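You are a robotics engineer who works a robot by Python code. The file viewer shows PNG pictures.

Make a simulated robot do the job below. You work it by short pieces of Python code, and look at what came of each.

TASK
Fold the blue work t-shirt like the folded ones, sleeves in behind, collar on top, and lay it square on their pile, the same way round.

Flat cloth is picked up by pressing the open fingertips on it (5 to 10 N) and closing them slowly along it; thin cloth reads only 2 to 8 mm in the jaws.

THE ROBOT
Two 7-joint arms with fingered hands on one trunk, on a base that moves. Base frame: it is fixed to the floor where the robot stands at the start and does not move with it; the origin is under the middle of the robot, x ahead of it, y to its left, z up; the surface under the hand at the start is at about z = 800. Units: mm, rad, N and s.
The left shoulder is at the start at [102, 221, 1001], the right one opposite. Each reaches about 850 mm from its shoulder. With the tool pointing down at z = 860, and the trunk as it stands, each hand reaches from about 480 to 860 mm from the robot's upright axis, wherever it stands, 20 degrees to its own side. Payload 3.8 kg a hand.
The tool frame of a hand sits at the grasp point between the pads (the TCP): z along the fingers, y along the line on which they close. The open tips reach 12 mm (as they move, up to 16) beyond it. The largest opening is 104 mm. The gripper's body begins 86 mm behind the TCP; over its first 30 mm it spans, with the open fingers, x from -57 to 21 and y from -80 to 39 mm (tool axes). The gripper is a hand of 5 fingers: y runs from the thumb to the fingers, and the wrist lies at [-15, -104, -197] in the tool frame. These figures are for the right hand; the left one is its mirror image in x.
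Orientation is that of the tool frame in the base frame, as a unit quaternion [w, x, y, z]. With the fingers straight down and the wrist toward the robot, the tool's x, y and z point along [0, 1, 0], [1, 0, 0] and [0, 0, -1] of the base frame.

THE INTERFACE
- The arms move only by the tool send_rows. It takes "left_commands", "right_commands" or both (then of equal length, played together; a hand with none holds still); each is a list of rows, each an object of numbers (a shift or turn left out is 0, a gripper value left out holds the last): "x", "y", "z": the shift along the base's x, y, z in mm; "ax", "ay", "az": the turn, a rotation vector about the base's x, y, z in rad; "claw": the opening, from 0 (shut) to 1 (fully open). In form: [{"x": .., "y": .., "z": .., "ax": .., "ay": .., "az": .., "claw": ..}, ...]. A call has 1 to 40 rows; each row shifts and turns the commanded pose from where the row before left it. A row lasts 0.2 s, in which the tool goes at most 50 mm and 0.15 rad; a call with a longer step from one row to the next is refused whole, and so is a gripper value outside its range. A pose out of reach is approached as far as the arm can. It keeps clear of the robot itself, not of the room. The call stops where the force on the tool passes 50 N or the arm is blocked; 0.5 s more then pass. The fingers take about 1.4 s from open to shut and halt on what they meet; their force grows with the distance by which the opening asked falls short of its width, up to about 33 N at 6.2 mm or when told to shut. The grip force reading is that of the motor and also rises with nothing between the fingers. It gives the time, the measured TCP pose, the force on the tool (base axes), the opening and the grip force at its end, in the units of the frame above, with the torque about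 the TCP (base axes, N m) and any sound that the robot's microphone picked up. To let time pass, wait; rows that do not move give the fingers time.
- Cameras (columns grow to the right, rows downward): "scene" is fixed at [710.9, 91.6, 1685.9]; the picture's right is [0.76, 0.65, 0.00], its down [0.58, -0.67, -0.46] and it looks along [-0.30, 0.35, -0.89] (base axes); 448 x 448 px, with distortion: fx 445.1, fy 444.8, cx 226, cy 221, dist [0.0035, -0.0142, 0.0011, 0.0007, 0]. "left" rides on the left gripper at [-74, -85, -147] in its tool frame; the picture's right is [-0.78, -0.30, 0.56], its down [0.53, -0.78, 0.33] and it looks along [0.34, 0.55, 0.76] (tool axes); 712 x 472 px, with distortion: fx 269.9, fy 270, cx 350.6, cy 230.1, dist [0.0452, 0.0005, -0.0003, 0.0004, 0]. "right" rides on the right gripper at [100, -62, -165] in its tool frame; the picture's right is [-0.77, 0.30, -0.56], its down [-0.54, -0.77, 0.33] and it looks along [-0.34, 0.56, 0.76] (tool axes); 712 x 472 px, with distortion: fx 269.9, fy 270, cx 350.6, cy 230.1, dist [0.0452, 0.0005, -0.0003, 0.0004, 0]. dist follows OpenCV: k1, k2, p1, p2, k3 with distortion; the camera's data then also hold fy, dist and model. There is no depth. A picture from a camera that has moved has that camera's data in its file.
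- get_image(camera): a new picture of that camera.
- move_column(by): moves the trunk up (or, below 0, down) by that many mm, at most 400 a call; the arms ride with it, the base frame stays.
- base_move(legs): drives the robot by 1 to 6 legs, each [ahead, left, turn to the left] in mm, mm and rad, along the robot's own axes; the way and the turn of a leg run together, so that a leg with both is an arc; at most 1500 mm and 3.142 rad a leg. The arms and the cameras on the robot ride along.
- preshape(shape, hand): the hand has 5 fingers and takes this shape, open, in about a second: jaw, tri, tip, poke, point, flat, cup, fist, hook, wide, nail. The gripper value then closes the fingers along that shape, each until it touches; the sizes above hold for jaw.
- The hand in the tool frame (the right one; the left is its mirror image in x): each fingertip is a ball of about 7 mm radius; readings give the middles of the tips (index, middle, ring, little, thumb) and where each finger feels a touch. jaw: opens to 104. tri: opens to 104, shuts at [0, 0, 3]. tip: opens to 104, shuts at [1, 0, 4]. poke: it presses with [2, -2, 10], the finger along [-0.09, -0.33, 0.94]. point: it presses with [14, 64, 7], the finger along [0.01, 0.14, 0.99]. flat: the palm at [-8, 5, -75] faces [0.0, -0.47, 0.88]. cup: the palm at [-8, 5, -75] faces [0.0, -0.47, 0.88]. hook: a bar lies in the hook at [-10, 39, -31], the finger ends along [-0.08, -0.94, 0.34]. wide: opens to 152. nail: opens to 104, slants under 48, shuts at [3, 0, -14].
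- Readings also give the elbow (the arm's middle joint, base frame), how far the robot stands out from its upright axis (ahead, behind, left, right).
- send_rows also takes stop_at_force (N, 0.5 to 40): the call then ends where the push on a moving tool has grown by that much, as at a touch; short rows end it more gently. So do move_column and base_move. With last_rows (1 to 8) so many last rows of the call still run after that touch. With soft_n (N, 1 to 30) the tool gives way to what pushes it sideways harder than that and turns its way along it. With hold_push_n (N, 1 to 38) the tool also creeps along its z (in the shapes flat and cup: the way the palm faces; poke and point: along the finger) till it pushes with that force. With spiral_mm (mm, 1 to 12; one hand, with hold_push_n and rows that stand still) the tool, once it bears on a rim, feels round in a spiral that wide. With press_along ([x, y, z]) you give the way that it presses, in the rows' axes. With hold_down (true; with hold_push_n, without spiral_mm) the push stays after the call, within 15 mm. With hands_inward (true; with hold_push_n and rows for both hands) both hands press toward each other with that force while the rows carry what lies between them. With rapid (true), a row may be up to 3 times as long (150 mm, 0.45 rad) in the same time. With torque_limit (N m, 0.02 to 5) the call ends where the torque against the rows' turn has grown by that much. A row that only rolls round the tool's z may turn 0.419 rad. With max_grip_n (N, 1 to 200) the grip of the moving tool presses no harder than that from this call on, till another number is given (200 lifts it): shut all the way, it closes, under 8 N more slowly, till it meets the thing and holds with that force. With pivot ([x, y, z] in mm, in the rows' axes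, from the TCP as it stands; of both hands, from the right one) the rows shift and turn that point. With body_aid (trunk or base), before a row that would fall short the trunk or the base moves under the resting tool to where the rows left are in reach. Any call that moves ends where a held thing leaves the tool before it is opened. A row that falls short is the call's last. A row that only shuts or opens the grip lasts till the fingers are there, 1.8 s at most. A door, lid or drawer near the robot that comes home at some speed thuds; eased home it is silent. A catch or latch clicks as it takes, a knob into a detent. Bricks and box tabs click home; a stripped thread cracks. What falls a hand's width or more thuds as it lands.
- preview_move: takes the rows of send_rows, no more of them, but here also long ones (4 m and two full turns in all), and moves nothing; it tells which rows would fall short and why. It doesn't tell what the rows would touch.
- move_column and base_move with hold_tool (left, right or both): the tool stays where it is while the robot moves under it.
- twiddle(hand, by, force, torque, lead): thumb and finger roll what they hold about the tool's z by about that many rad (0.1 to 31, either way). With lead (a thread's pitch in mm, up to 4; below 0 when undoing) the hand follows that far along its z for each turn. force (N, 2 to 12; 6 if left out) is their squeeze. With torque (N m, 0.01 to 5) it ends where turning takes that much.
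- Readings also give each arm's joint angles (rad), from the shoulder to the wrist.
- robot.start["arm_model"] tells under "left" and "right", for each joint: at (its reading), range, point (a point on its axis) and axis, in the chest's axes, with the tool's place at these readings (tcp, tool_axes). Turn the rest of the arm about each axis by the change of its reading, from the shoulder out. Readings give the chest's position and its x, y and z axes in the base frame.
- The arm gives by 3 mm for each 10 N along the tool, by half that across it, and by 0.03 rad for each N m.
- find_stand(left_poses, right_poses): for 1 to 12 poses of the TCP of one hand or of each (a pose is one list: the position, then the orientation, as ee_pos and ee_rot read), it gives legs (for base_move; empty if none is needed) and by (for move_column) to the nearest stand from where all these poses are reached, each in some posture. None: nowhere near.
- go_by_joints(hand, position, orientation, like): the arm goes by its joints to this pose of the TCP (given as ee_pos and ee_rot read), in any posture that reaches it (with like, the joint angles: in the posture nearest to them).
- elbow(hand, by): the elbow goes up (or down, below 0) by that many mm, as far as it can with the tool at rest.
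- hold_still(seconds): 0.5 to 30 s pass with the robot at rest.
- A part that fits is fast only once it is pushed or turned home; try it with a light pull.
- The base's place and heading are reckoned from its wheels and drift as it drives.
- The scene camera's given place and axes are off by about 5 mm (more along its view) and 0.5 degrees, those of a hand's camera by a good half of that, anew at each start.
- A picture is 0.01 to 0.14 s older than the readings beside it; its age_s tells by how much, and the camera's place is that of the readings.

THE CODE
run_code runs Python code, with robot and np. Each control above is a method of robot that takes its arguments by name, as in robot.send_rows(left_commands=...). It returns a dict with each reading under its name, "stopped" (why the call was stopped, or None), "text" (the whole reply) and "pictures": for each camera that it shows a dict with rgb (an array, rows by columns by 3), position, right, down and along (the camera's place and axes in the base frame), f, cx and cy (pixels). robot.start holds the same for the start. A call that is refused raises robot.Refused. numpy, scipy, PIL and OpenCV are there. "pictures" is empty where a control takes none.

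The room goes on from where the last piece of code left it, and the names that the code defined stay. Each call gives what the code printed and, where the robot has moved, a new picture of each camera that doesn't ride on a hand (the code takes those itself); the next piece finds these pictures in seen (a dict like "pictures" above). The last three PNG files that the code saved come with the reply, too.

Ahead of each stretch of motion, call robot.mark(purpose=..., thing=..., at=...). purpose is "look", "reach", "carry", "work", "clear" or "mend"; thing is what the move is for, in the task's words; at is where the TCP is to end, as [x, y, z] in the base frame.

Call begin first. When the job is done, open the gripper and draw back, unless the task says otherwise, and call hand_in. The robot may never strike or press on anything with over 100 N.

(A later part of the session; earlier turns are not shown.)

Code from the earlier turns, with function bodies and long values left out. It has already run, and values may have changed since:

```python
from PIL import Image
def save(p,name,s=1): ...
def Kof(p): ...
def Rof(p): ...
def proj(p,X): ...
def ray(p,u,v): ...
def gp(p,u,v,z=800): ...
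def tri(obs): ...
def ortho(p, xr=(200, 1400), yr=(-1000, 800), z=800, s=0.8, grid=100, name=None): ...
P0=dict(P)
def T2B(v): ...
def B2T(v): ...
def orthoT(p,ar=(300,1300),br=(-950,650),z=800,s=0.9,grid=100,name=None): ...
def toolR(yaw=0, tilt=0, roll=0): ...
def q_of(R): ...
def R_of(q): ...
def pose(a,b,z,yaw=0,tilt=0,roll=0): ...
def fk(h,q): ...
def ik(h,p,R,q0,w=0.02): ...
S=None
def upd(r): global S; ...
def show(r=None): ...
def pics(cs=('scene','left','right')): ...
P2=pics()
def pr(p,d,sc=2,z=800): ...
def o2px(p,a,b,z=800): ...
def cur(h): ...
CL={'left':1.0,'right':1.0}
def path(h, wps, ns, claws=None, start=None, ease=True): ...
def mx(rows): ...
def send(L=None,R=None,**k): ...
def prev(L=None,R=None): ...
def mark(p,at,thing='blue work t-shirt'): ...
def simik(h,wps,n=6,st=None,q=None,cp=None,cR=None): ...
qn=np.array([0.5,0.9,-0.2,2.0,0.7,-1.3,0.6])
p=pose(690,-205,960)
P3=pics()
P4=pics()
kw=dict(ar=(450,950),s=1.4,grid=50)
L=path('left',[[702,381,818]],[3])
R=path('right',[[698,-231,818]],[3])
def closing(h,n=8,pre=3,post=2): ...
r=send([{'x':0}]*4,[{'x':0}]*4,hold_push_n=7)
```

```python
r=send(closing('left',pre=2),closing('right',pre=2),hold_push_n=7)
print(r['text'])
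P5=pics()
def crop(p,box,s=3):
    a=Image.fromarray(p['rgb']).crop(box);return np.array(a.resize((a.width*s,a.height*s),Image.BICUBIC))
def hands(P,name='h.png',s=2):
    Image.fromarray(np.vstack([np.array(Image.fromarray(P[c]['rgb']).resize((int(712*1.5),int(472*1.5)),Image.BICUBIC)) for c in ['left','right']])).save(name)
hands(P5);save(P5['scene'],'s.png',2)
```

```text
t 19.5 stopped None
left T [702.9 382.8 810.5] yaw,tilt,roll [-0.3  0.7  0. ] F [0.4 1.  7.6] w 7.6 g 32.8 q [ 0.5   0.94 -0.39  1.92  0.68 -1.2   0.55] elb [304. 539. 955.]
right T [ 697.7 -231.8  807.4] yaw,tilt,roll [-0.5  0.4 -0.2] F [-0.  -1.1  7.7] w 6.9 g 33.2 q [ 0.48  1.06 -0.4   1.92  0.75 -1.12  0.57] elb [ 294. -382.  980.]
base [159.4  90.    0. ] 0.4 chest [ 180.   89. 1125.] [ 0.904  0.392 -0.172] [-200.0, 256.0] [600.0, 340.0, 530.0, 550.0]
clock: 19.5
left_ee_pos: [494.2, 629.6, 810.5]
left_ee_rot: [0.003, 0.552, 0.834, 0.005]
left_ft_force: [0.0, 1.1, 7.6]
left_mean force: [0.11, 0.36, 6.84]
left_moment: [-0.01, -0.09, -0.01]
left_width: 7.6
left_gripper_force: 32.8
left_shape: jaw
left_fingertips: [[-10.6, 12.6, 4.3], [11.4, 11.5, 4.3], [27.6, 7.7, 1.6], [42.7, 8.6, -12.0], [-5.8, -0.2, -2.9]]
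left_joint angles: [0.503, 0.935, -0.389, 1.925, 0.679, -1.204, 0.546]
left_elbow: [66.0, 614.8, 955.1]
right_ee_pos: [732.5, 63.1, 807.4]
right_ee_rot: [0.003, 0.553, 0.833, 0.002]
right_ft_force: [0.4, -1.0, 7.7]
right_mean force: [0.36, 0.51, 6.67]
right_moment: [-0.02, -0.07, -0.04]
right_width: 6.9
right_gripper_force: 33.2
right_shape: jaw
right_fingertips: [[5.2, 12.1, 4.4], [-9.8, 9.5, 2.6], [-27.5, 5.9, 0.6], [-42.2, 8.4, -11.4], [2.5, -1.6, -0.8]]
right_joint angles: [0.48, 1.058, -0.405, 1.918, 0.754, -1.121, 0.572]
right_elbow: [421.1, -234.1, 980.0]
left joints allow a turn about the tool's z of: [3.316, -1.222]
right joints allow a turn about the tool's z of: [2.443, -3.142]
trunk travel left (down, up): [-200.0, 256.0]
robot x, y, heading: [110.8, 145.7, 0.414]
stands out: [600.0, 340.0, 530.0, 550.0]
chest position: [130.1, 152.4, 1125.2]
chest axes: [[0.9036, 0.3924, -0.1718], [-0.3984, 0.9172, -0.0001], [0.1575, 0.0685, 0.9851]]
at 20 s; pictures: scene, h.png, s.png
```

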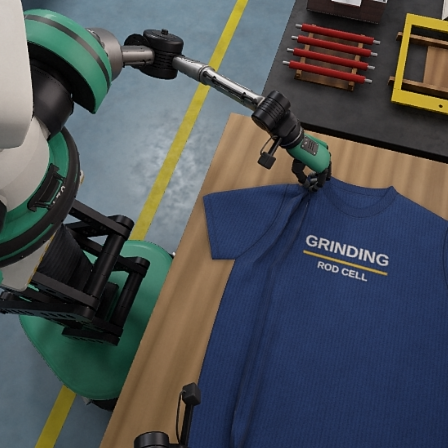

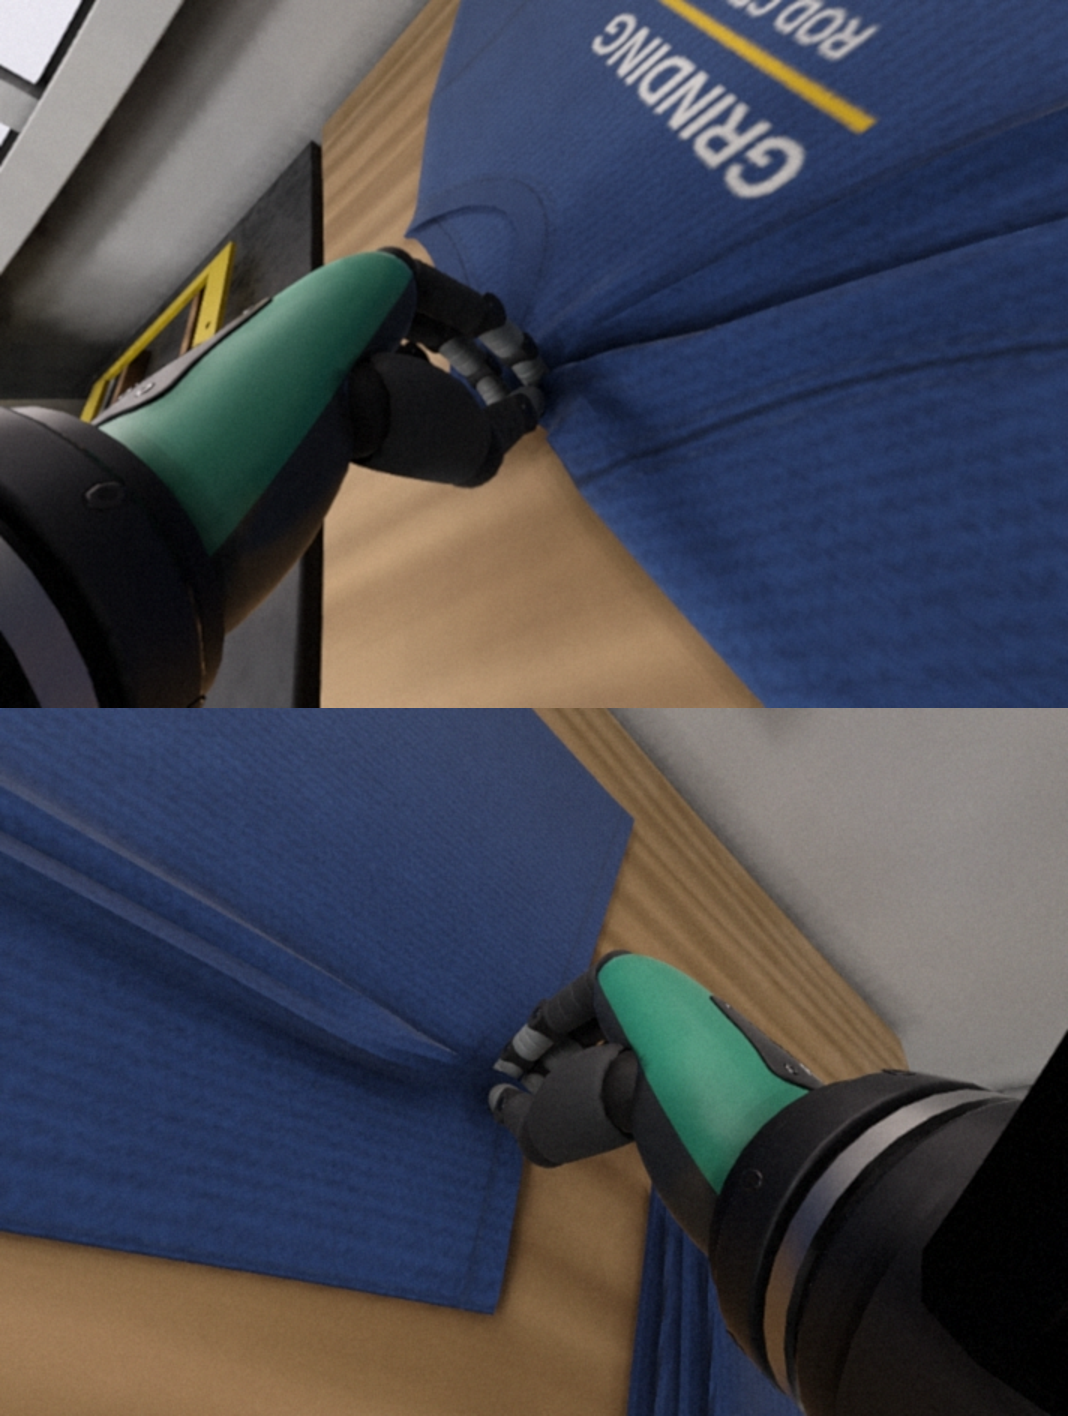

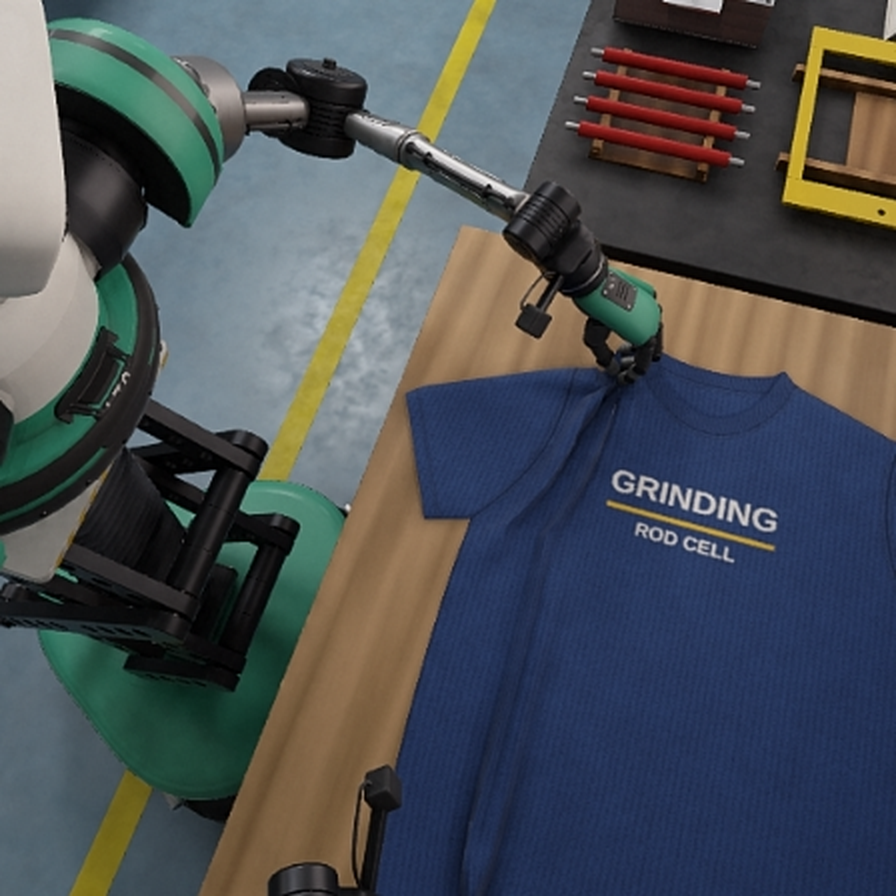

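```python
mark('work',[860,384,1065])
L=path('left',[[715,384,860,0,2],[780,385,985,0,8],[860,385,1065,0,12]],[3,5,5]);R=path('right',[[713,-233,858,0,2],[778,-234,983,0,8],[858,-234,1063,0,12]],[3,5,5])
prev(L,R)
send(L,R)
P6=pics();hands(P6);save(P6['scene'],'s.png',2)
```

```text
[(np.float64(35.3), np.float64(0.028)), (np.float64(35.1), np.float64(0.027))] every row is in reach
left fingertips at the last pose, as now bent (base frame): [[654.0, 688.0, 1059.0], [645.0, 708.0, 1058.0], [633.0, 720.0, 1060.0], [626.0, 734.0, 1073.0], [639.0, 688.0, 1062.0]]
right fingertips at the last pose, as now bent (base frame): [[889.0, 135.0, 1057.0], [893.0, 119.0, 1058.0], [896.0, 103.0, 1059.0], [902.0, 89.0, 1072.0], [878.0, 127.0, 1060.0]]
t 22.8 stopped None
left T [ 860.1  383.4 1059.6] yaw,tilt,roll [-0.1 11.5 -0.3] F [-0.1 -0.6 -0.6] w 3.6 g 32.7 q [ 1.33  0.61 -0.49  1.36  0.69 -1.42  0.27] elb [ 456.  465. 1043.]
right T [ 857.7 -232.9 1058. ] yaw,tilt,roll [ 0.3 11.4 -0.1] F [-0.5  1.  -0.5] w 3.6 g 33.0 q [ 1.34  0.68 -0.51  1.36  0.76 -1.39  0.24] elb [ 448. -305. 1048.]
base [159.4  90.    0. ] 0.4 chest [ 182.   88. 1125.] [ 0.903  0.392 -0.174] [-200.0, 256.0] [740.0, 340.0, 450.0, 470.0]
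at 23 s; pictures: scene, h.png, s.png
```

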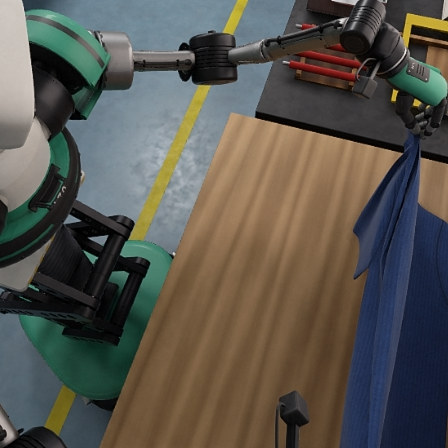

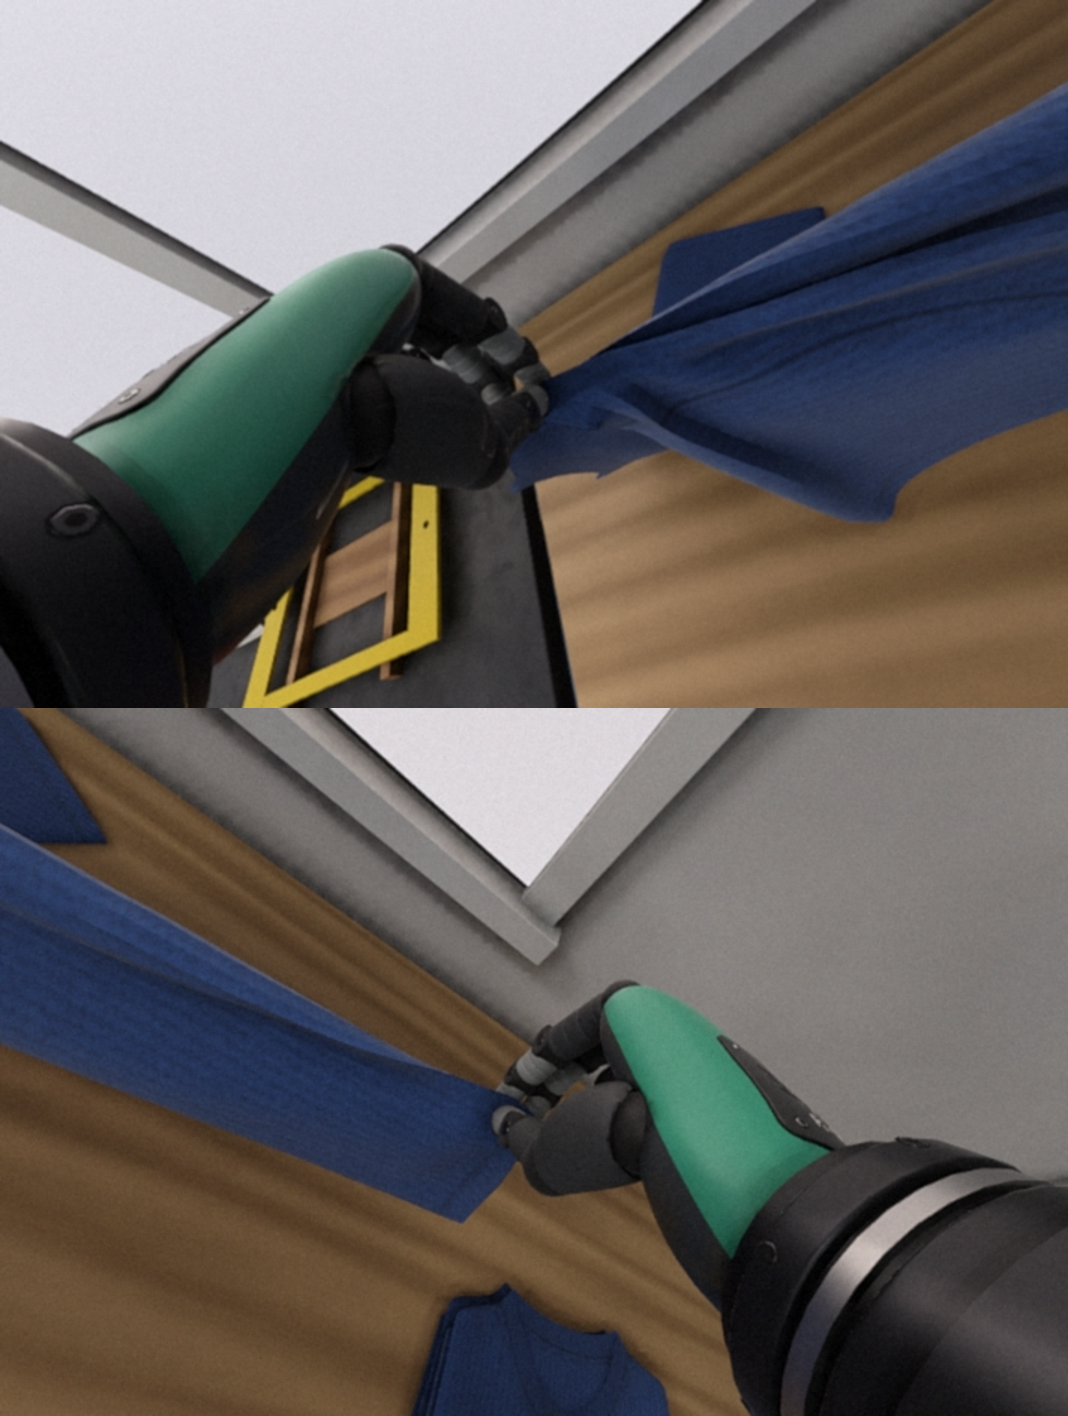

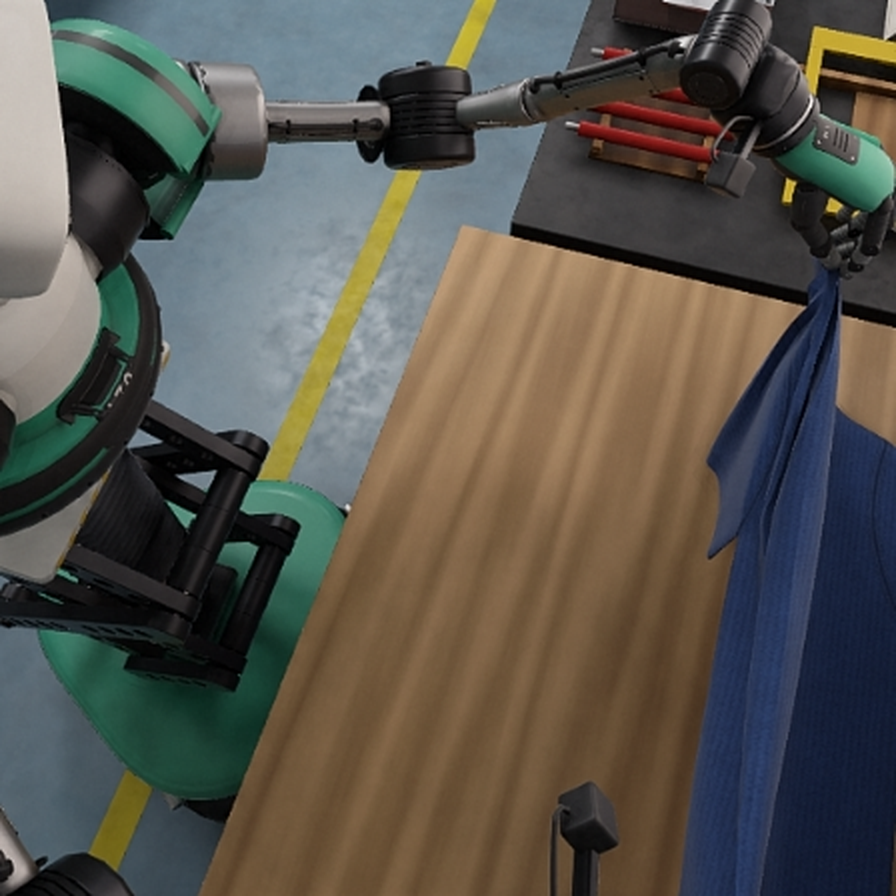

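```python
for s in [(710,558),(708,461)]:
    for l in [(600,476),(890,517),(513,490)]:
        X,e=tri([(P6['scene'],s[0]/2,s[1]/2),(P6['left'],l[0]/1.5,l[1]/1.5)]);print(s,l,B2T(X).round(),np.round(e,1))
Image.fromarray(crop(P6['left'],(300,100,712,400),3)).save('a.png')
Image.fromarray(crop(P6['scene'],(300,100,448,448),4)).save('b.png')
pr(P6['left'],dict(ftip=(669,241),fslv=(822,208)),sc=1.5)
```

```text
(710, 558) (600, 476) [860. 294. 890.] [128.2 128.2]
(710, 558) (890, 517) [868. 261. 648.] [10.8 10.8]
(710, 558) (513, 490) [ 683.   44. 1399.] [123.2 123.2]
(708, 461) (600, 476) [860. 360. 864.] [84.3 84.3]
(708, 461) (890, 517) [821. 279. 850.] [1.4 1.4]
(708, 461) (513, 490) [ 747.  185. 1206.] [98.2 98.2]
ftip [1192.   269.3]; fslv [1099.   139.1];
at 23 s; pictures: a.png, b.png
```

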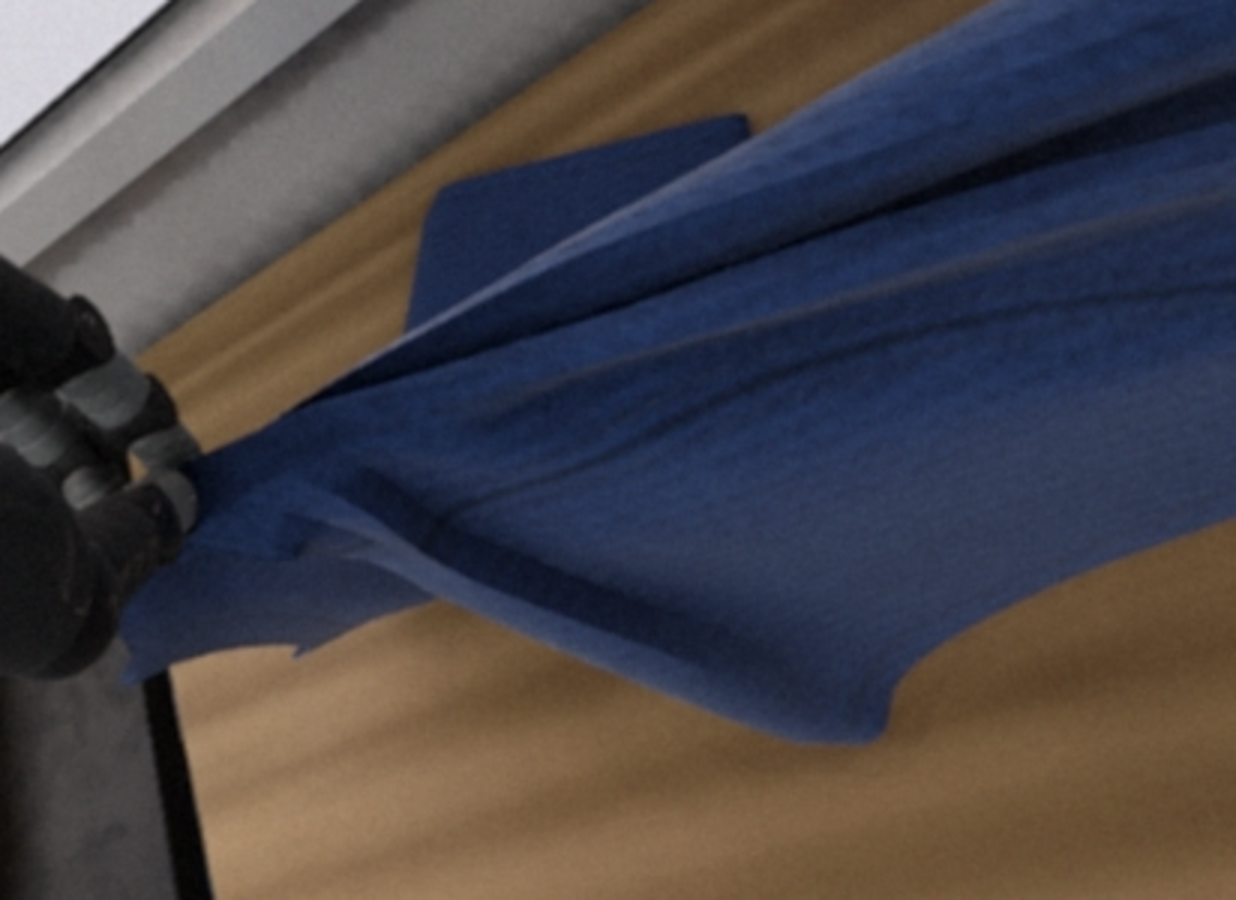

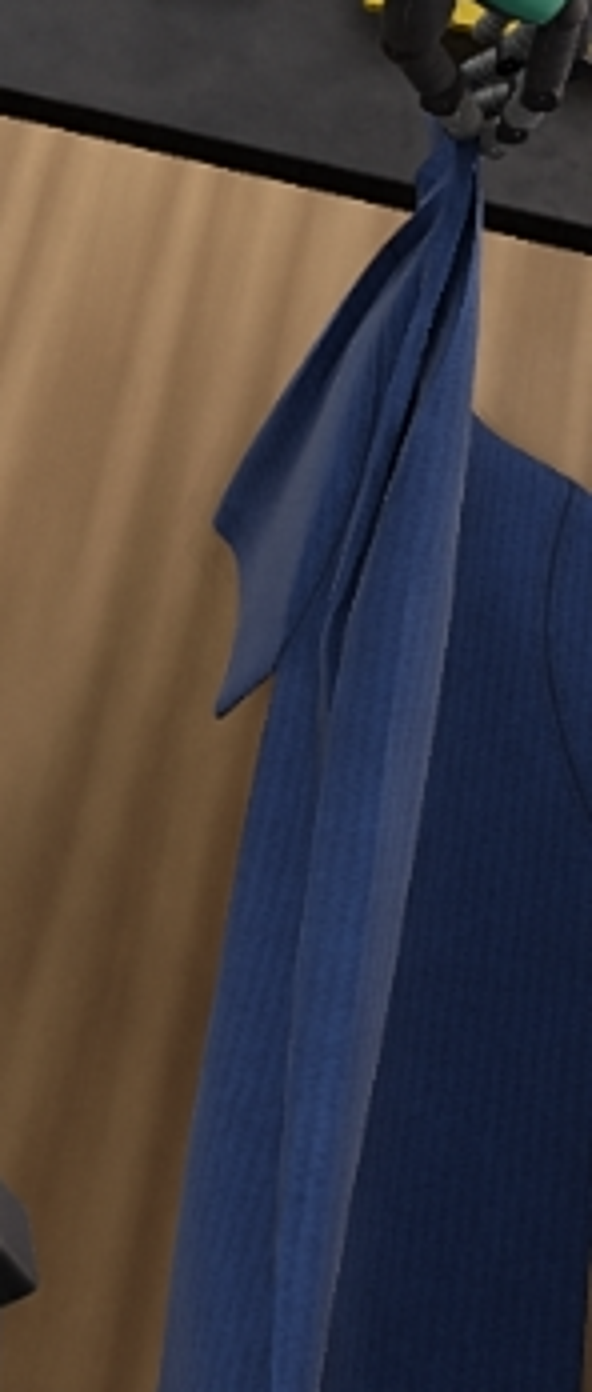

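```python
wl=[[845,385,1025,0,12],[740,385,925,0,14],[650,385,845,0,16],[605,385,820,0,18]]
wr=[[843,-235,1023,0,12],[738,-235,923,0,14],[648,-235,843,0,16],[603,-235,818,0,18]]
L=path('left',wl,[2,5,5,3]);R=path('right',wr,[2,5,5,3])
prev(L,R)
simik('left',wl)
```

```text
[(np.float64(35.5), np.float64(0.013)), (np.float64(35.5), np.float64(0.013))] every row is in reach
left fingertips at the last pose, as now bent (base frame): [[420.0, 593.0, 820.0], [408.0, 609.0, 820.0], [397.0, 620.0, 821.0], [387.0, 634.0, 834.0], [406.0, 591.0, 823.0]]
right fingertips at the last pose, as now bent (base frame): [[657.0, 32.0, 819.0], [660.0, 17.0, 819.0], [661.0, 0.0, 819.0], [666.0, -16.0, 832.0], [646.0, 25.0, 820.0]]
left [ 845.  385. 1025.    0.   12.    0.] [ 1.4   0.85 -0.84  1.49  0.9  -1.23  0.47] 0.0 0.0 [ 422.  516. 1067.]
left [740. 385. 925.   0.  14.   0.] [ 1.11  1.27 -0.94  2.01  0.79 -0.99  0.84] 0.0 0.0 [ 317.  582. 1068.]
left [650. 385. 845.   0.  16.   0.] [ 0.86  1.54 -1.07  2.29  0.37 -0.79  1.28] 0.1 0.0 [ 252.  601. 1101.]
left [605. 385. 820.   0.  18.   0.] [ 0.76  1.65 -1.16  2.4   0.05 -0.75  1.57] 0.2 0.0 [ 231.  603. 1122.]
at 23 s; pictures: scene
```

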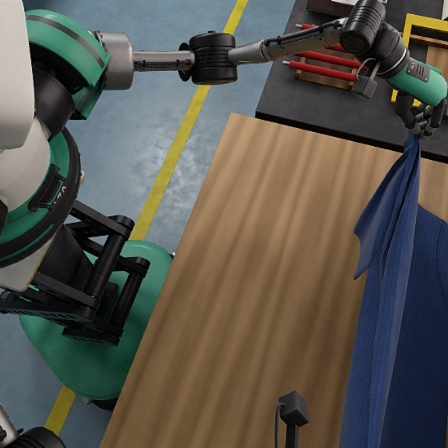

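```python
mark('work',[605,385,820])
send(L,R)
P7=pics();hands(P7);save(P7['scene'],'s.png',2)
orthoT(P7['scene'],ar=(450,1100),br=(-300,550),s=1.4,grid=50,name='a.png')
```

```text
t 27.1 stopped None
left T [604.9 385.8 820.3] yaw,tilt,roll [ 0.3 17.7  0.2] F [ 0.2 -0.8  0. ] w 2.6 g 33.4 q [-0.43  1.02  0.21  2.4   0.28 -0.86  0.83] elb [158. 561. 981.]
right T [ 602.8 -235.4  818.8] yaw,tilt,roll [-0.  17.8  0.2] F [ 0.3  0.9 -0.2] w 3.6 g 32.5 q [-0.58  1.03  0.38  2.37  0.37 -0.76  0.78] elb [ 144. -389.  997.]
base [159.4  90.    0. ] 0.4 chest [ 181.   88. 1126.] [ 0.903  0.392 -0.172] [-200.0, 256.0] [490.0, 340.0, 550.0, 560.0]
at 27 s; pictures: scene, h.png, s.png, a.png
```

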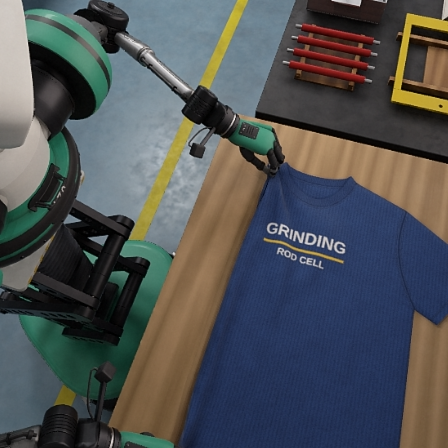

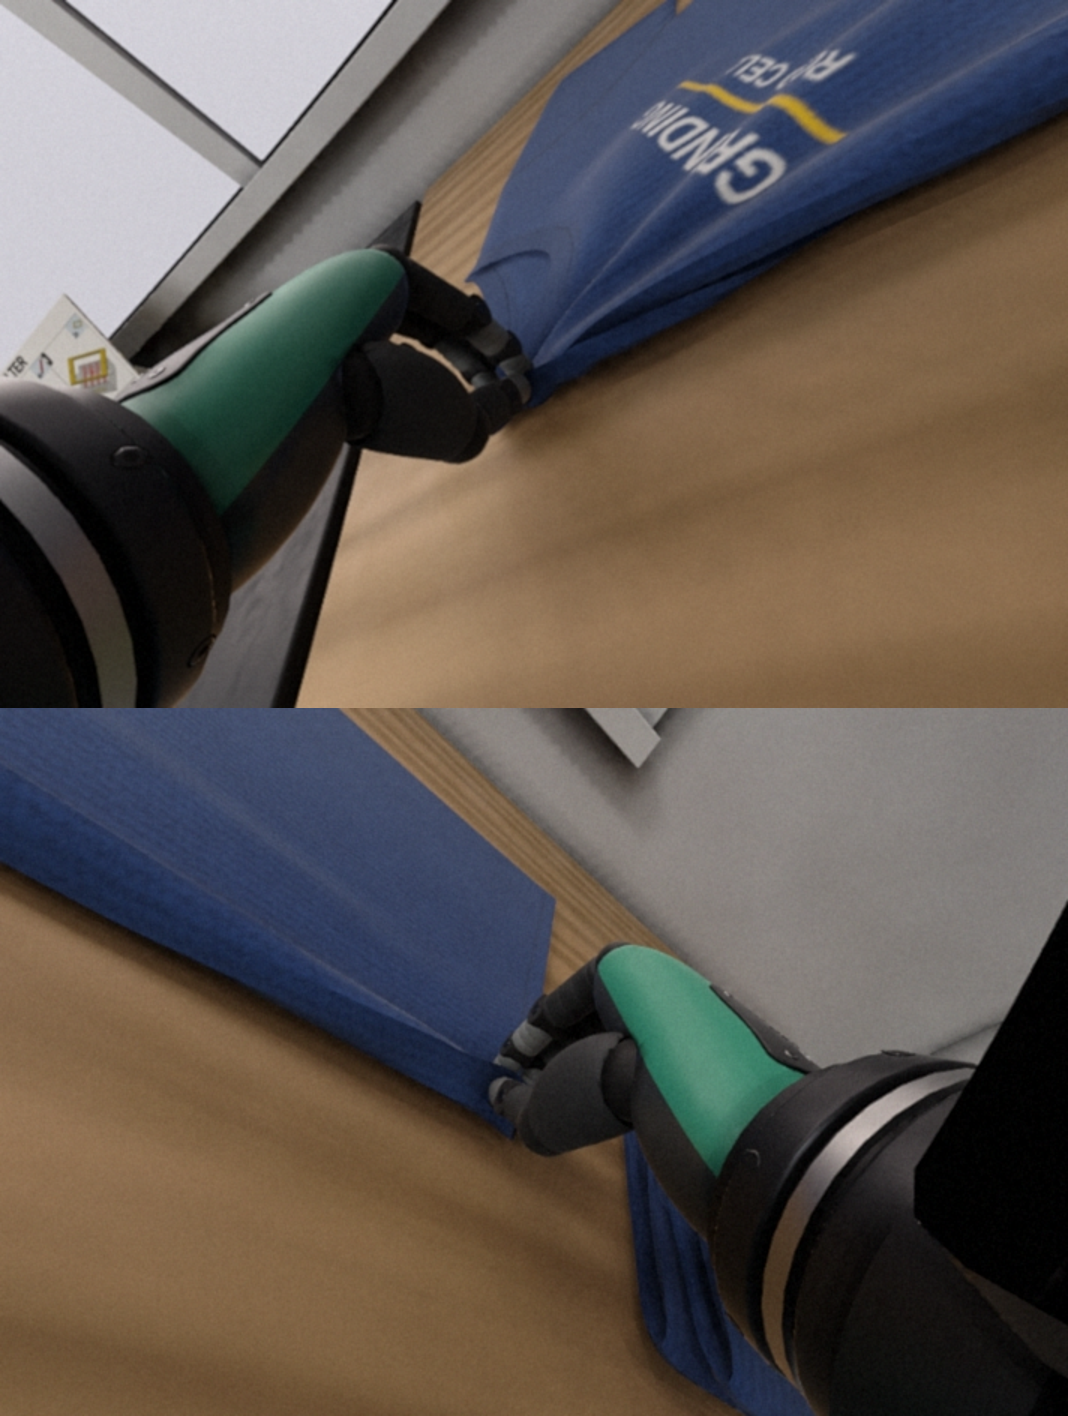

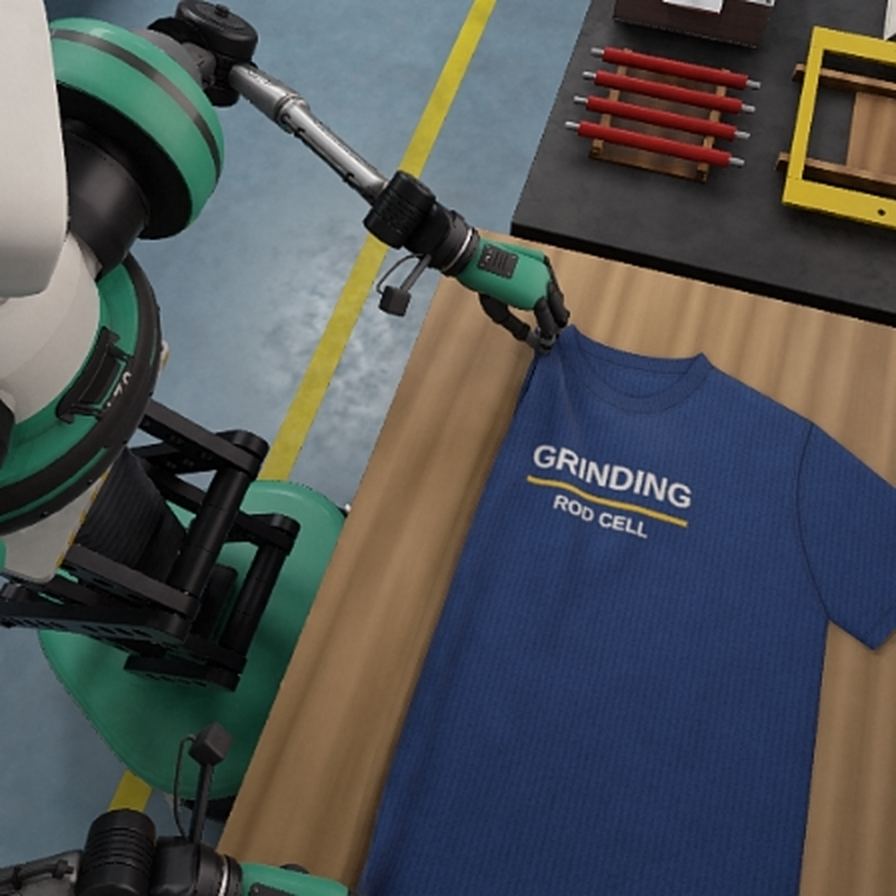

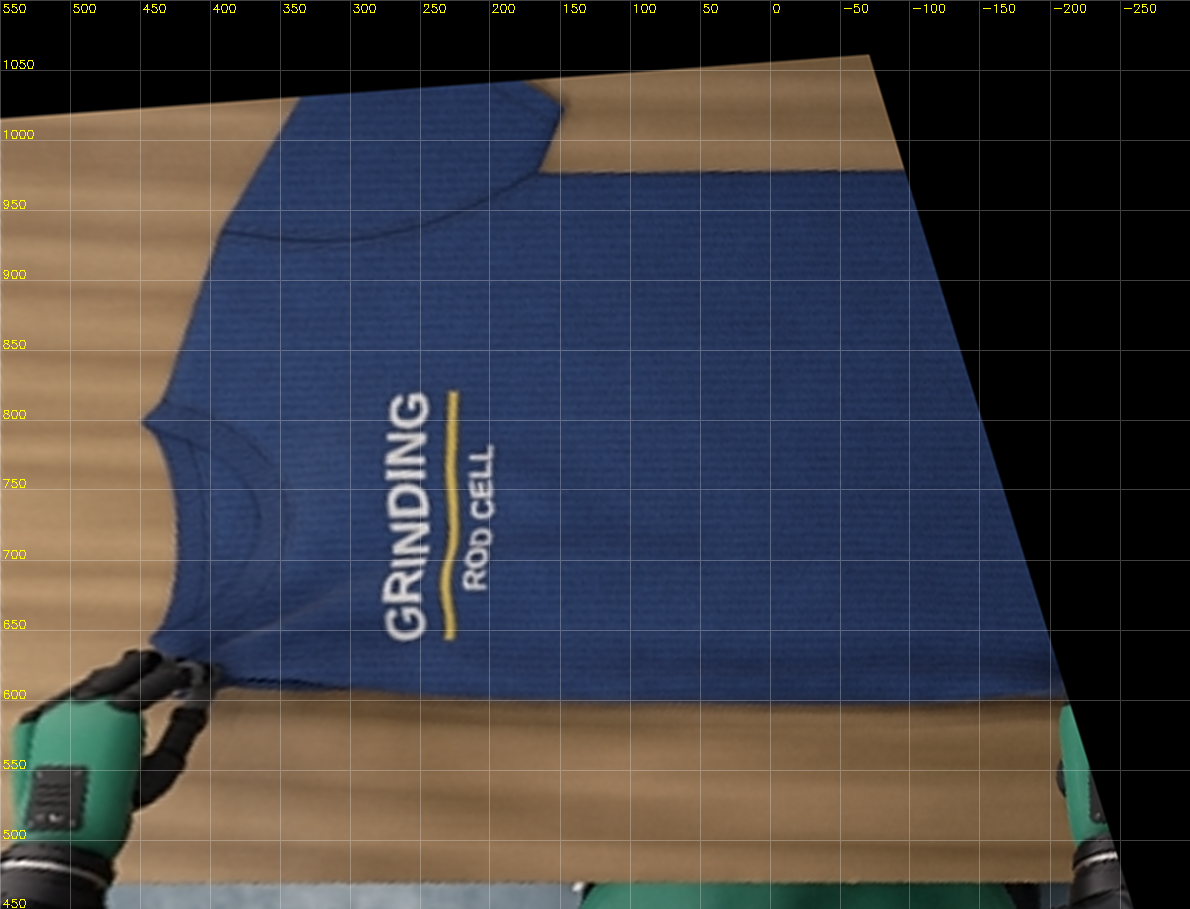

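```python
mark('clear',[600,385,885])
L=path('left',[[587,385,819,0,18],[585,385,845,0,16],[610,385,885,0,12]],[4,2,2],[0.36,0.45,0.5],ease=False)
R=path('right',[[585,-235,817,0,18],[583,-235,843,0,16],[608,-235,883,0,12]],[4,2,2],[0.36,0.45,0.5],ease=False)
prev(L,R)
send(L,R)
P8=pics();hands(P8);save(P8['scene'],'s.png',2)
orthoT(P8['scene'],ar=(450,1100),br=(-300,550),s=1.4,grid=50,name='a.png')
```

```text
[(np.float64(27.9), np.float64(0.04)), (np.float64(27.9), np.float64(0.04))] every row is in reach
left fingertips at the last pose, as now bent (base frame): [[425.0, 594.0, 883.0], [415.0, 609.0, 882.0], [401.0, 621.0, 885.0], [393.0, 635.0, 898.0], [412.0, 592.0, 888.0]]
right fingertips at the last pose, as now bent (base frame): [[661.0, 35.0, 881.0], [664.0, 20.0, 882.0], [666.0, 2.0, 883.0], [671.0, -13.0, 896.0], [650.0, 27.0, 884.0]]
t 29.1 stopped None
left T [609.5 385.3 885.5] yaw,tilt,roll [ 0.1 12.2  0. ] F [-0.2  0.2 -0.1] w 51.2 g 0.1 q [-0.38  1.23  0.4   2.44  0.65 -1.04  0.84] elb [ 197.  589. 1032.]
right T [ 607.8 -234.7  883.1] yaw,tilt,roll [-0.1 12.3 -0. ] F [0.2 0.8 0.5] w 49.8 g 0.1 q [-0.57  1.19  0.6   2.42  0.7  -0.97  0.75] elb [ 176. -410. 1034.]
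base [159.4  90.1   0. ] 0.4 chest [ 181.   88. 1126.] [ 0.904  0.392 -0.172] [-200.0, 256.0] [510.0, 340.0, 580.0, 580.0]
at 29 s; pictures: scene, h.png, s.png, a.png
```

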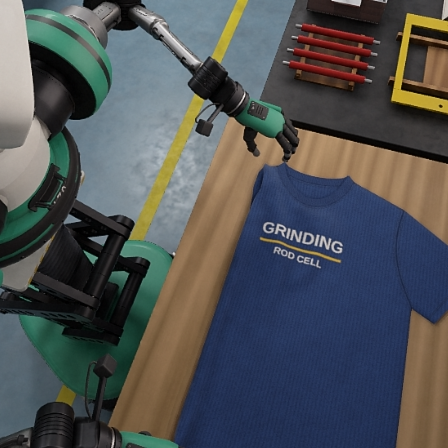

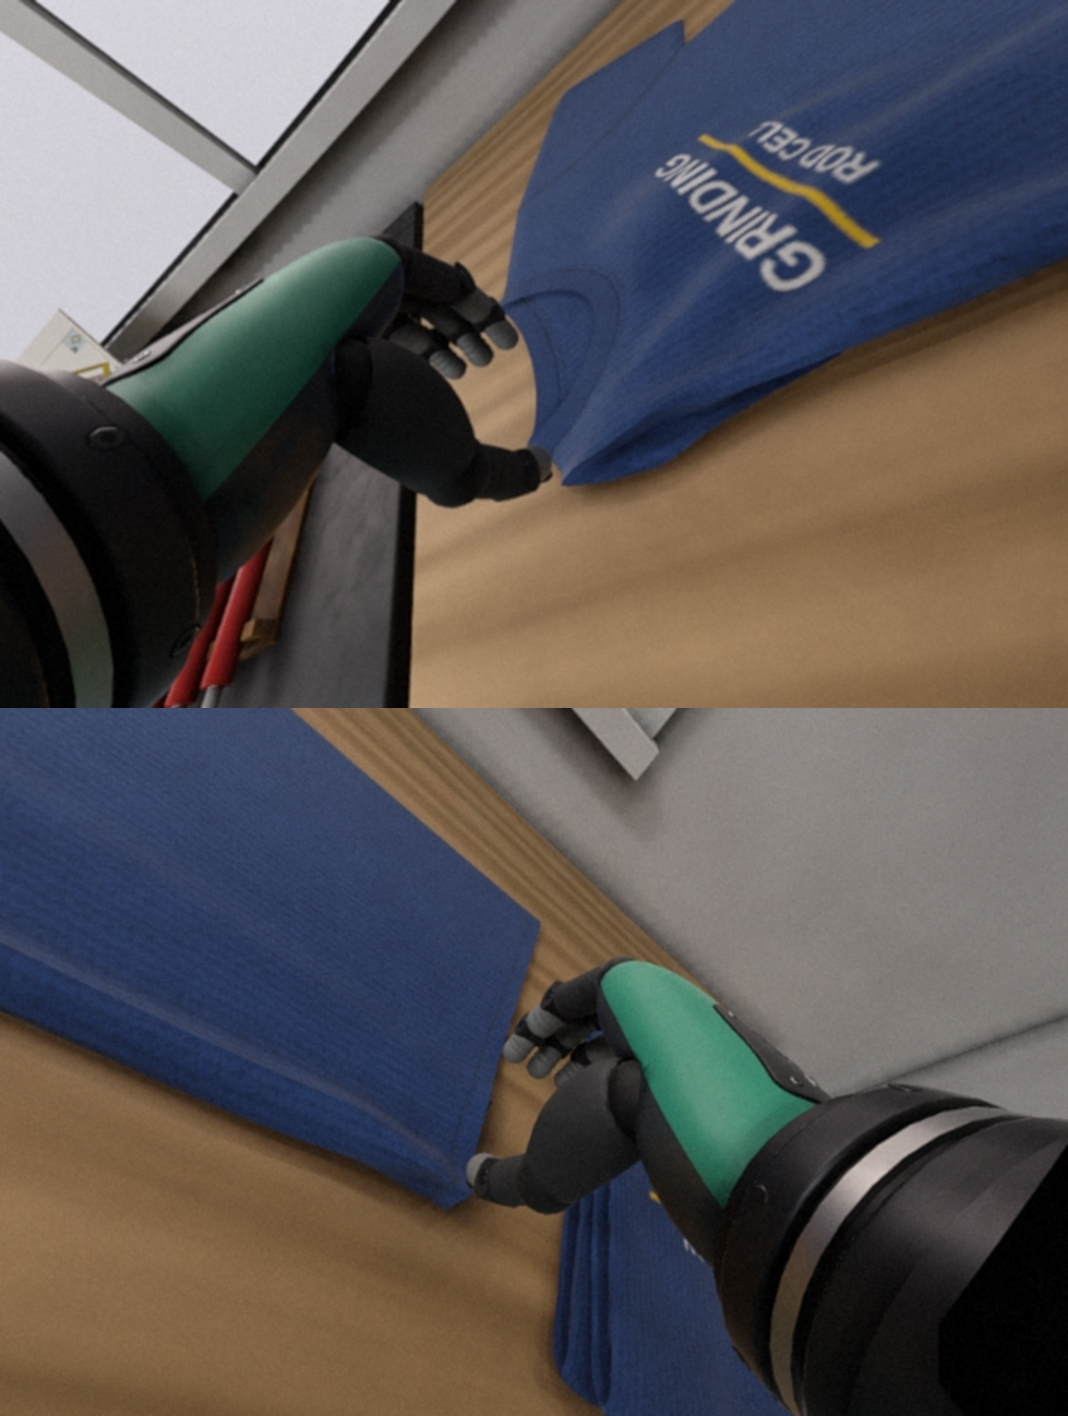

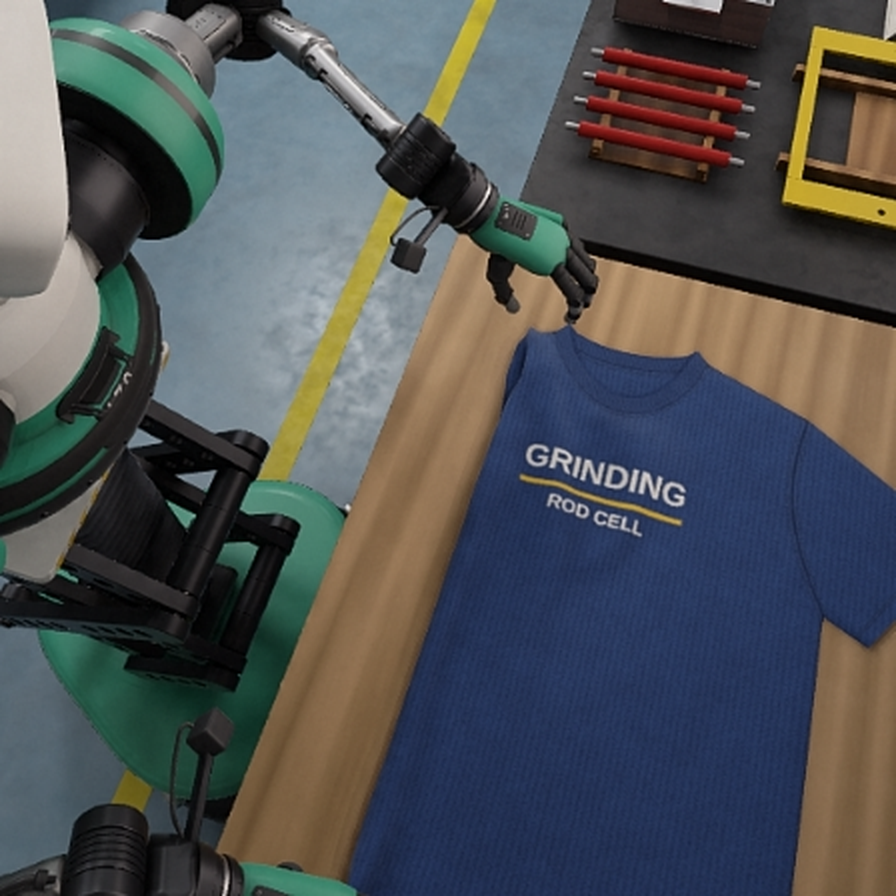

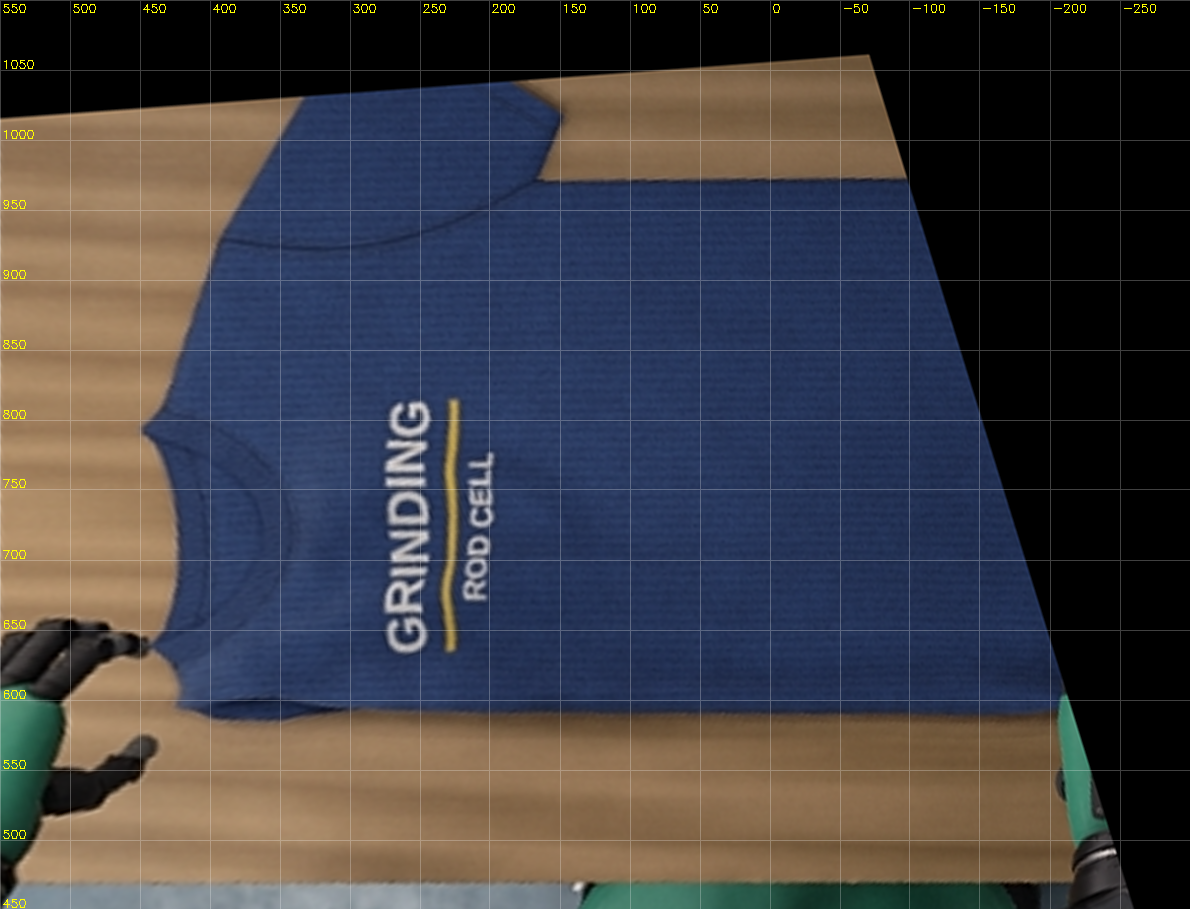

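```python
mark('reach',[867,381,811])
L=path('left',[[760,383,885,0,5],[866,381,855,0,0]],[4,4],[0.46,0.45]);R=path('right',[[762,-233,885,0,5],[870,-231,855,0,0]],[4,4],[0.46,0.45])
prev(L,R)
send(L,R)
P9=pics()
kw=dict(ar=(550,1100),s=1.4,grid=50)
Image.fromarray(np.hstack([orthoT(P9['left'],br=(100,550),**kw),orthoT(P9['right'],br=(-400,50),**kw)])).save('a.png')
print(S['left_fingertips'],S['right_fingertips'])
```

```text
[(np.float64(46.1), np.float64(0.038)), (np.float64(47.2), np.float64(0.039))] every row is in reach
left fingertips at the last pose, as now bent (base frame): [[678.0, 700.0, 851.0], [671.0, 716.0, 850.0], [665.0, 732.0, 854.0], [661.0, 746.0, 866.0], [613.0, 680.0, 851.0]]
right fingertips at the last pose, as now bent (base frame): [[919.0, 151.0, 851.0], [925.0, 135.0, 851.0], [932.0, 120.0, 855.0], [940.0, 107.0, 867.0], [861.0, 118.0, 852.0]]
t 31.5 stopped None
left T [867.2 380.1 854.9] yaw,tilt,roll [-0.  -0.1 -0.3] F [-0.3  0.3  0. ] w 48.2 g 0.0 q [-1.09  2.53  0.75  1.14  1.78 -0.54  0.53] elb [ 464.  461. 1176.]
right T [ 870.2 -230.5  854.8] yaw,tilt,roll [ 0.2 -0.2 -0.1] F [-0.3  0.7  0.2] w 47.5 g 0.1 q [-1.12  2.48  0.79  1.09  1.81 -0.56  0.43] elb [ 461. -294. 1168.]
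base [159.4  90.    0. ] 0.4 chest [ 181.   88. 1126.] [ 0.904  0.393 -0.172] [-200.0, 256.0] [780.0, 340.0, 450.0, 460.0]
[[-6.3, 31.5, 3.9], [11.5, 31.3, 3.5], [26.7, 31.1, 0.1], [42.5, 33.7, -12.2], [-0.2, -31.5, 3.0]] [[6.3, 30.8, 4.3], [-11.5, 30.6, 4.1], [-28.1, 31.5, -0.4], [-42.2, 33.7, -12.1], [-0.4, -30.9, 4.0]]
at 31 s; pictures: scene, a.png
```

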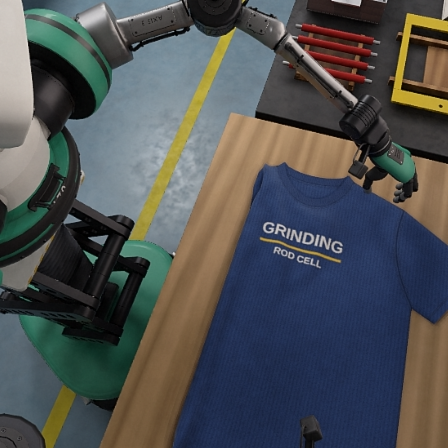

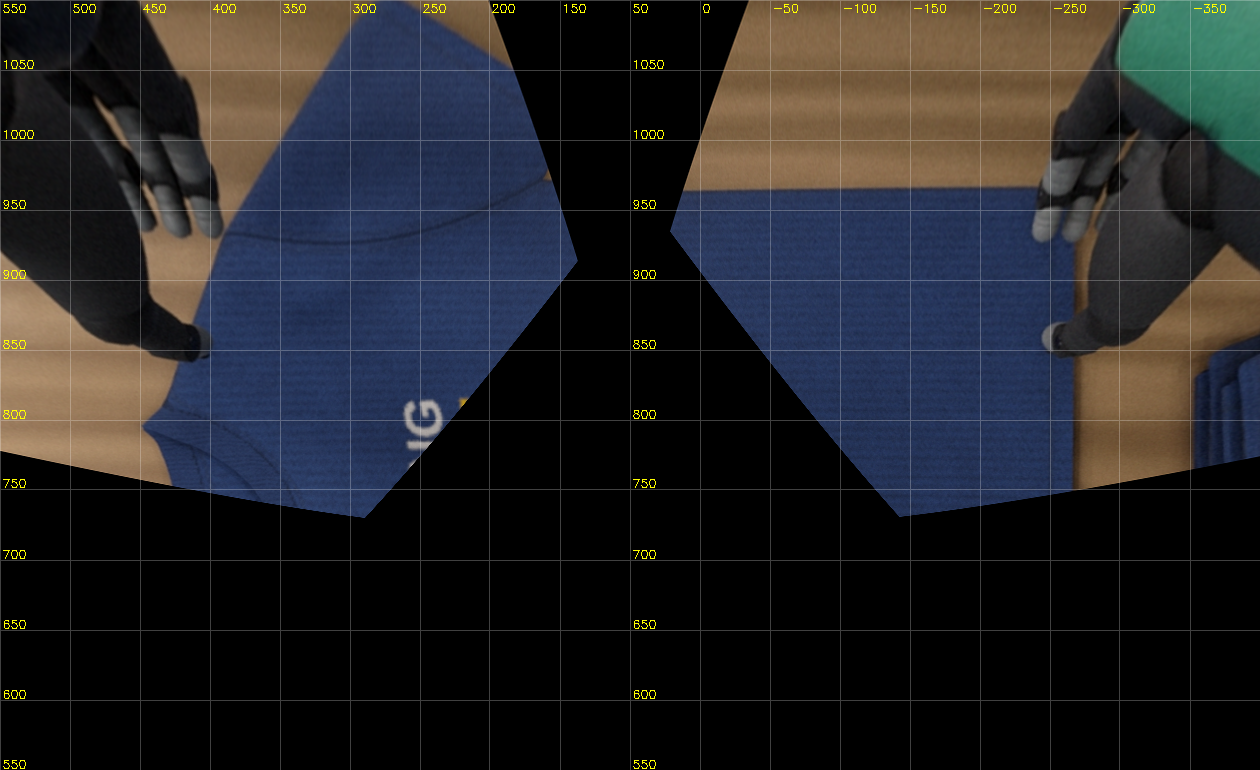

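```python
def w2(b,dz): return [[868,b,809+dz],[846,b,809+dz],[836,b,870+dz],[798,b,965+dz,0,3],[690,b,1045+dz,0,6],[597,b,1055+dz,0,6],[607,b,1022+dz,0,5],[700,b,925+dz,0,0],[790,b,850+dz,0,-6],[852,b,821+dz,0,-10],[868,b,821+dz,0,-10],[860,b,880,0,-5]]
ns=[2,2,2,3,4,3,2,4,4,3,2,2]
prev(path('left',w2(378,0),ns),path('right',w2(-237,-2),ns))
```

```text
[(np.float64(40.5), np.float64(0.042)), (np.float64(40.5), np.float64(0.042))] left hand would fall short: row 28, 29, 30 (row 28: joint 1, 2 at its end (1 is at the shoulder); short by 5.0 mm and 0.0 rad; another posture of the arm reaches the last pose; with body_aid the robot looks for a place from which the rows are in reach)
left fingertips at the last pose, as now bent (base frame): [[670.0, 694.0, 873.0], [663.0, 710.0, 873.0], [657.0, 725.0, 877.0], [654.0, 741.0, 888.0], [610.0, 675.0, 879.0]]
right fingertips at the last pose, as now bent (base frame): [[910.0, 140.0, 874.0], [916.0, 124.0, 874.0], [924.0, 109.0, 877.0], [932.0, 97.0, 889.0], [855.0, 110.0, 880.0]]
at 31 s; pictures: scene
```

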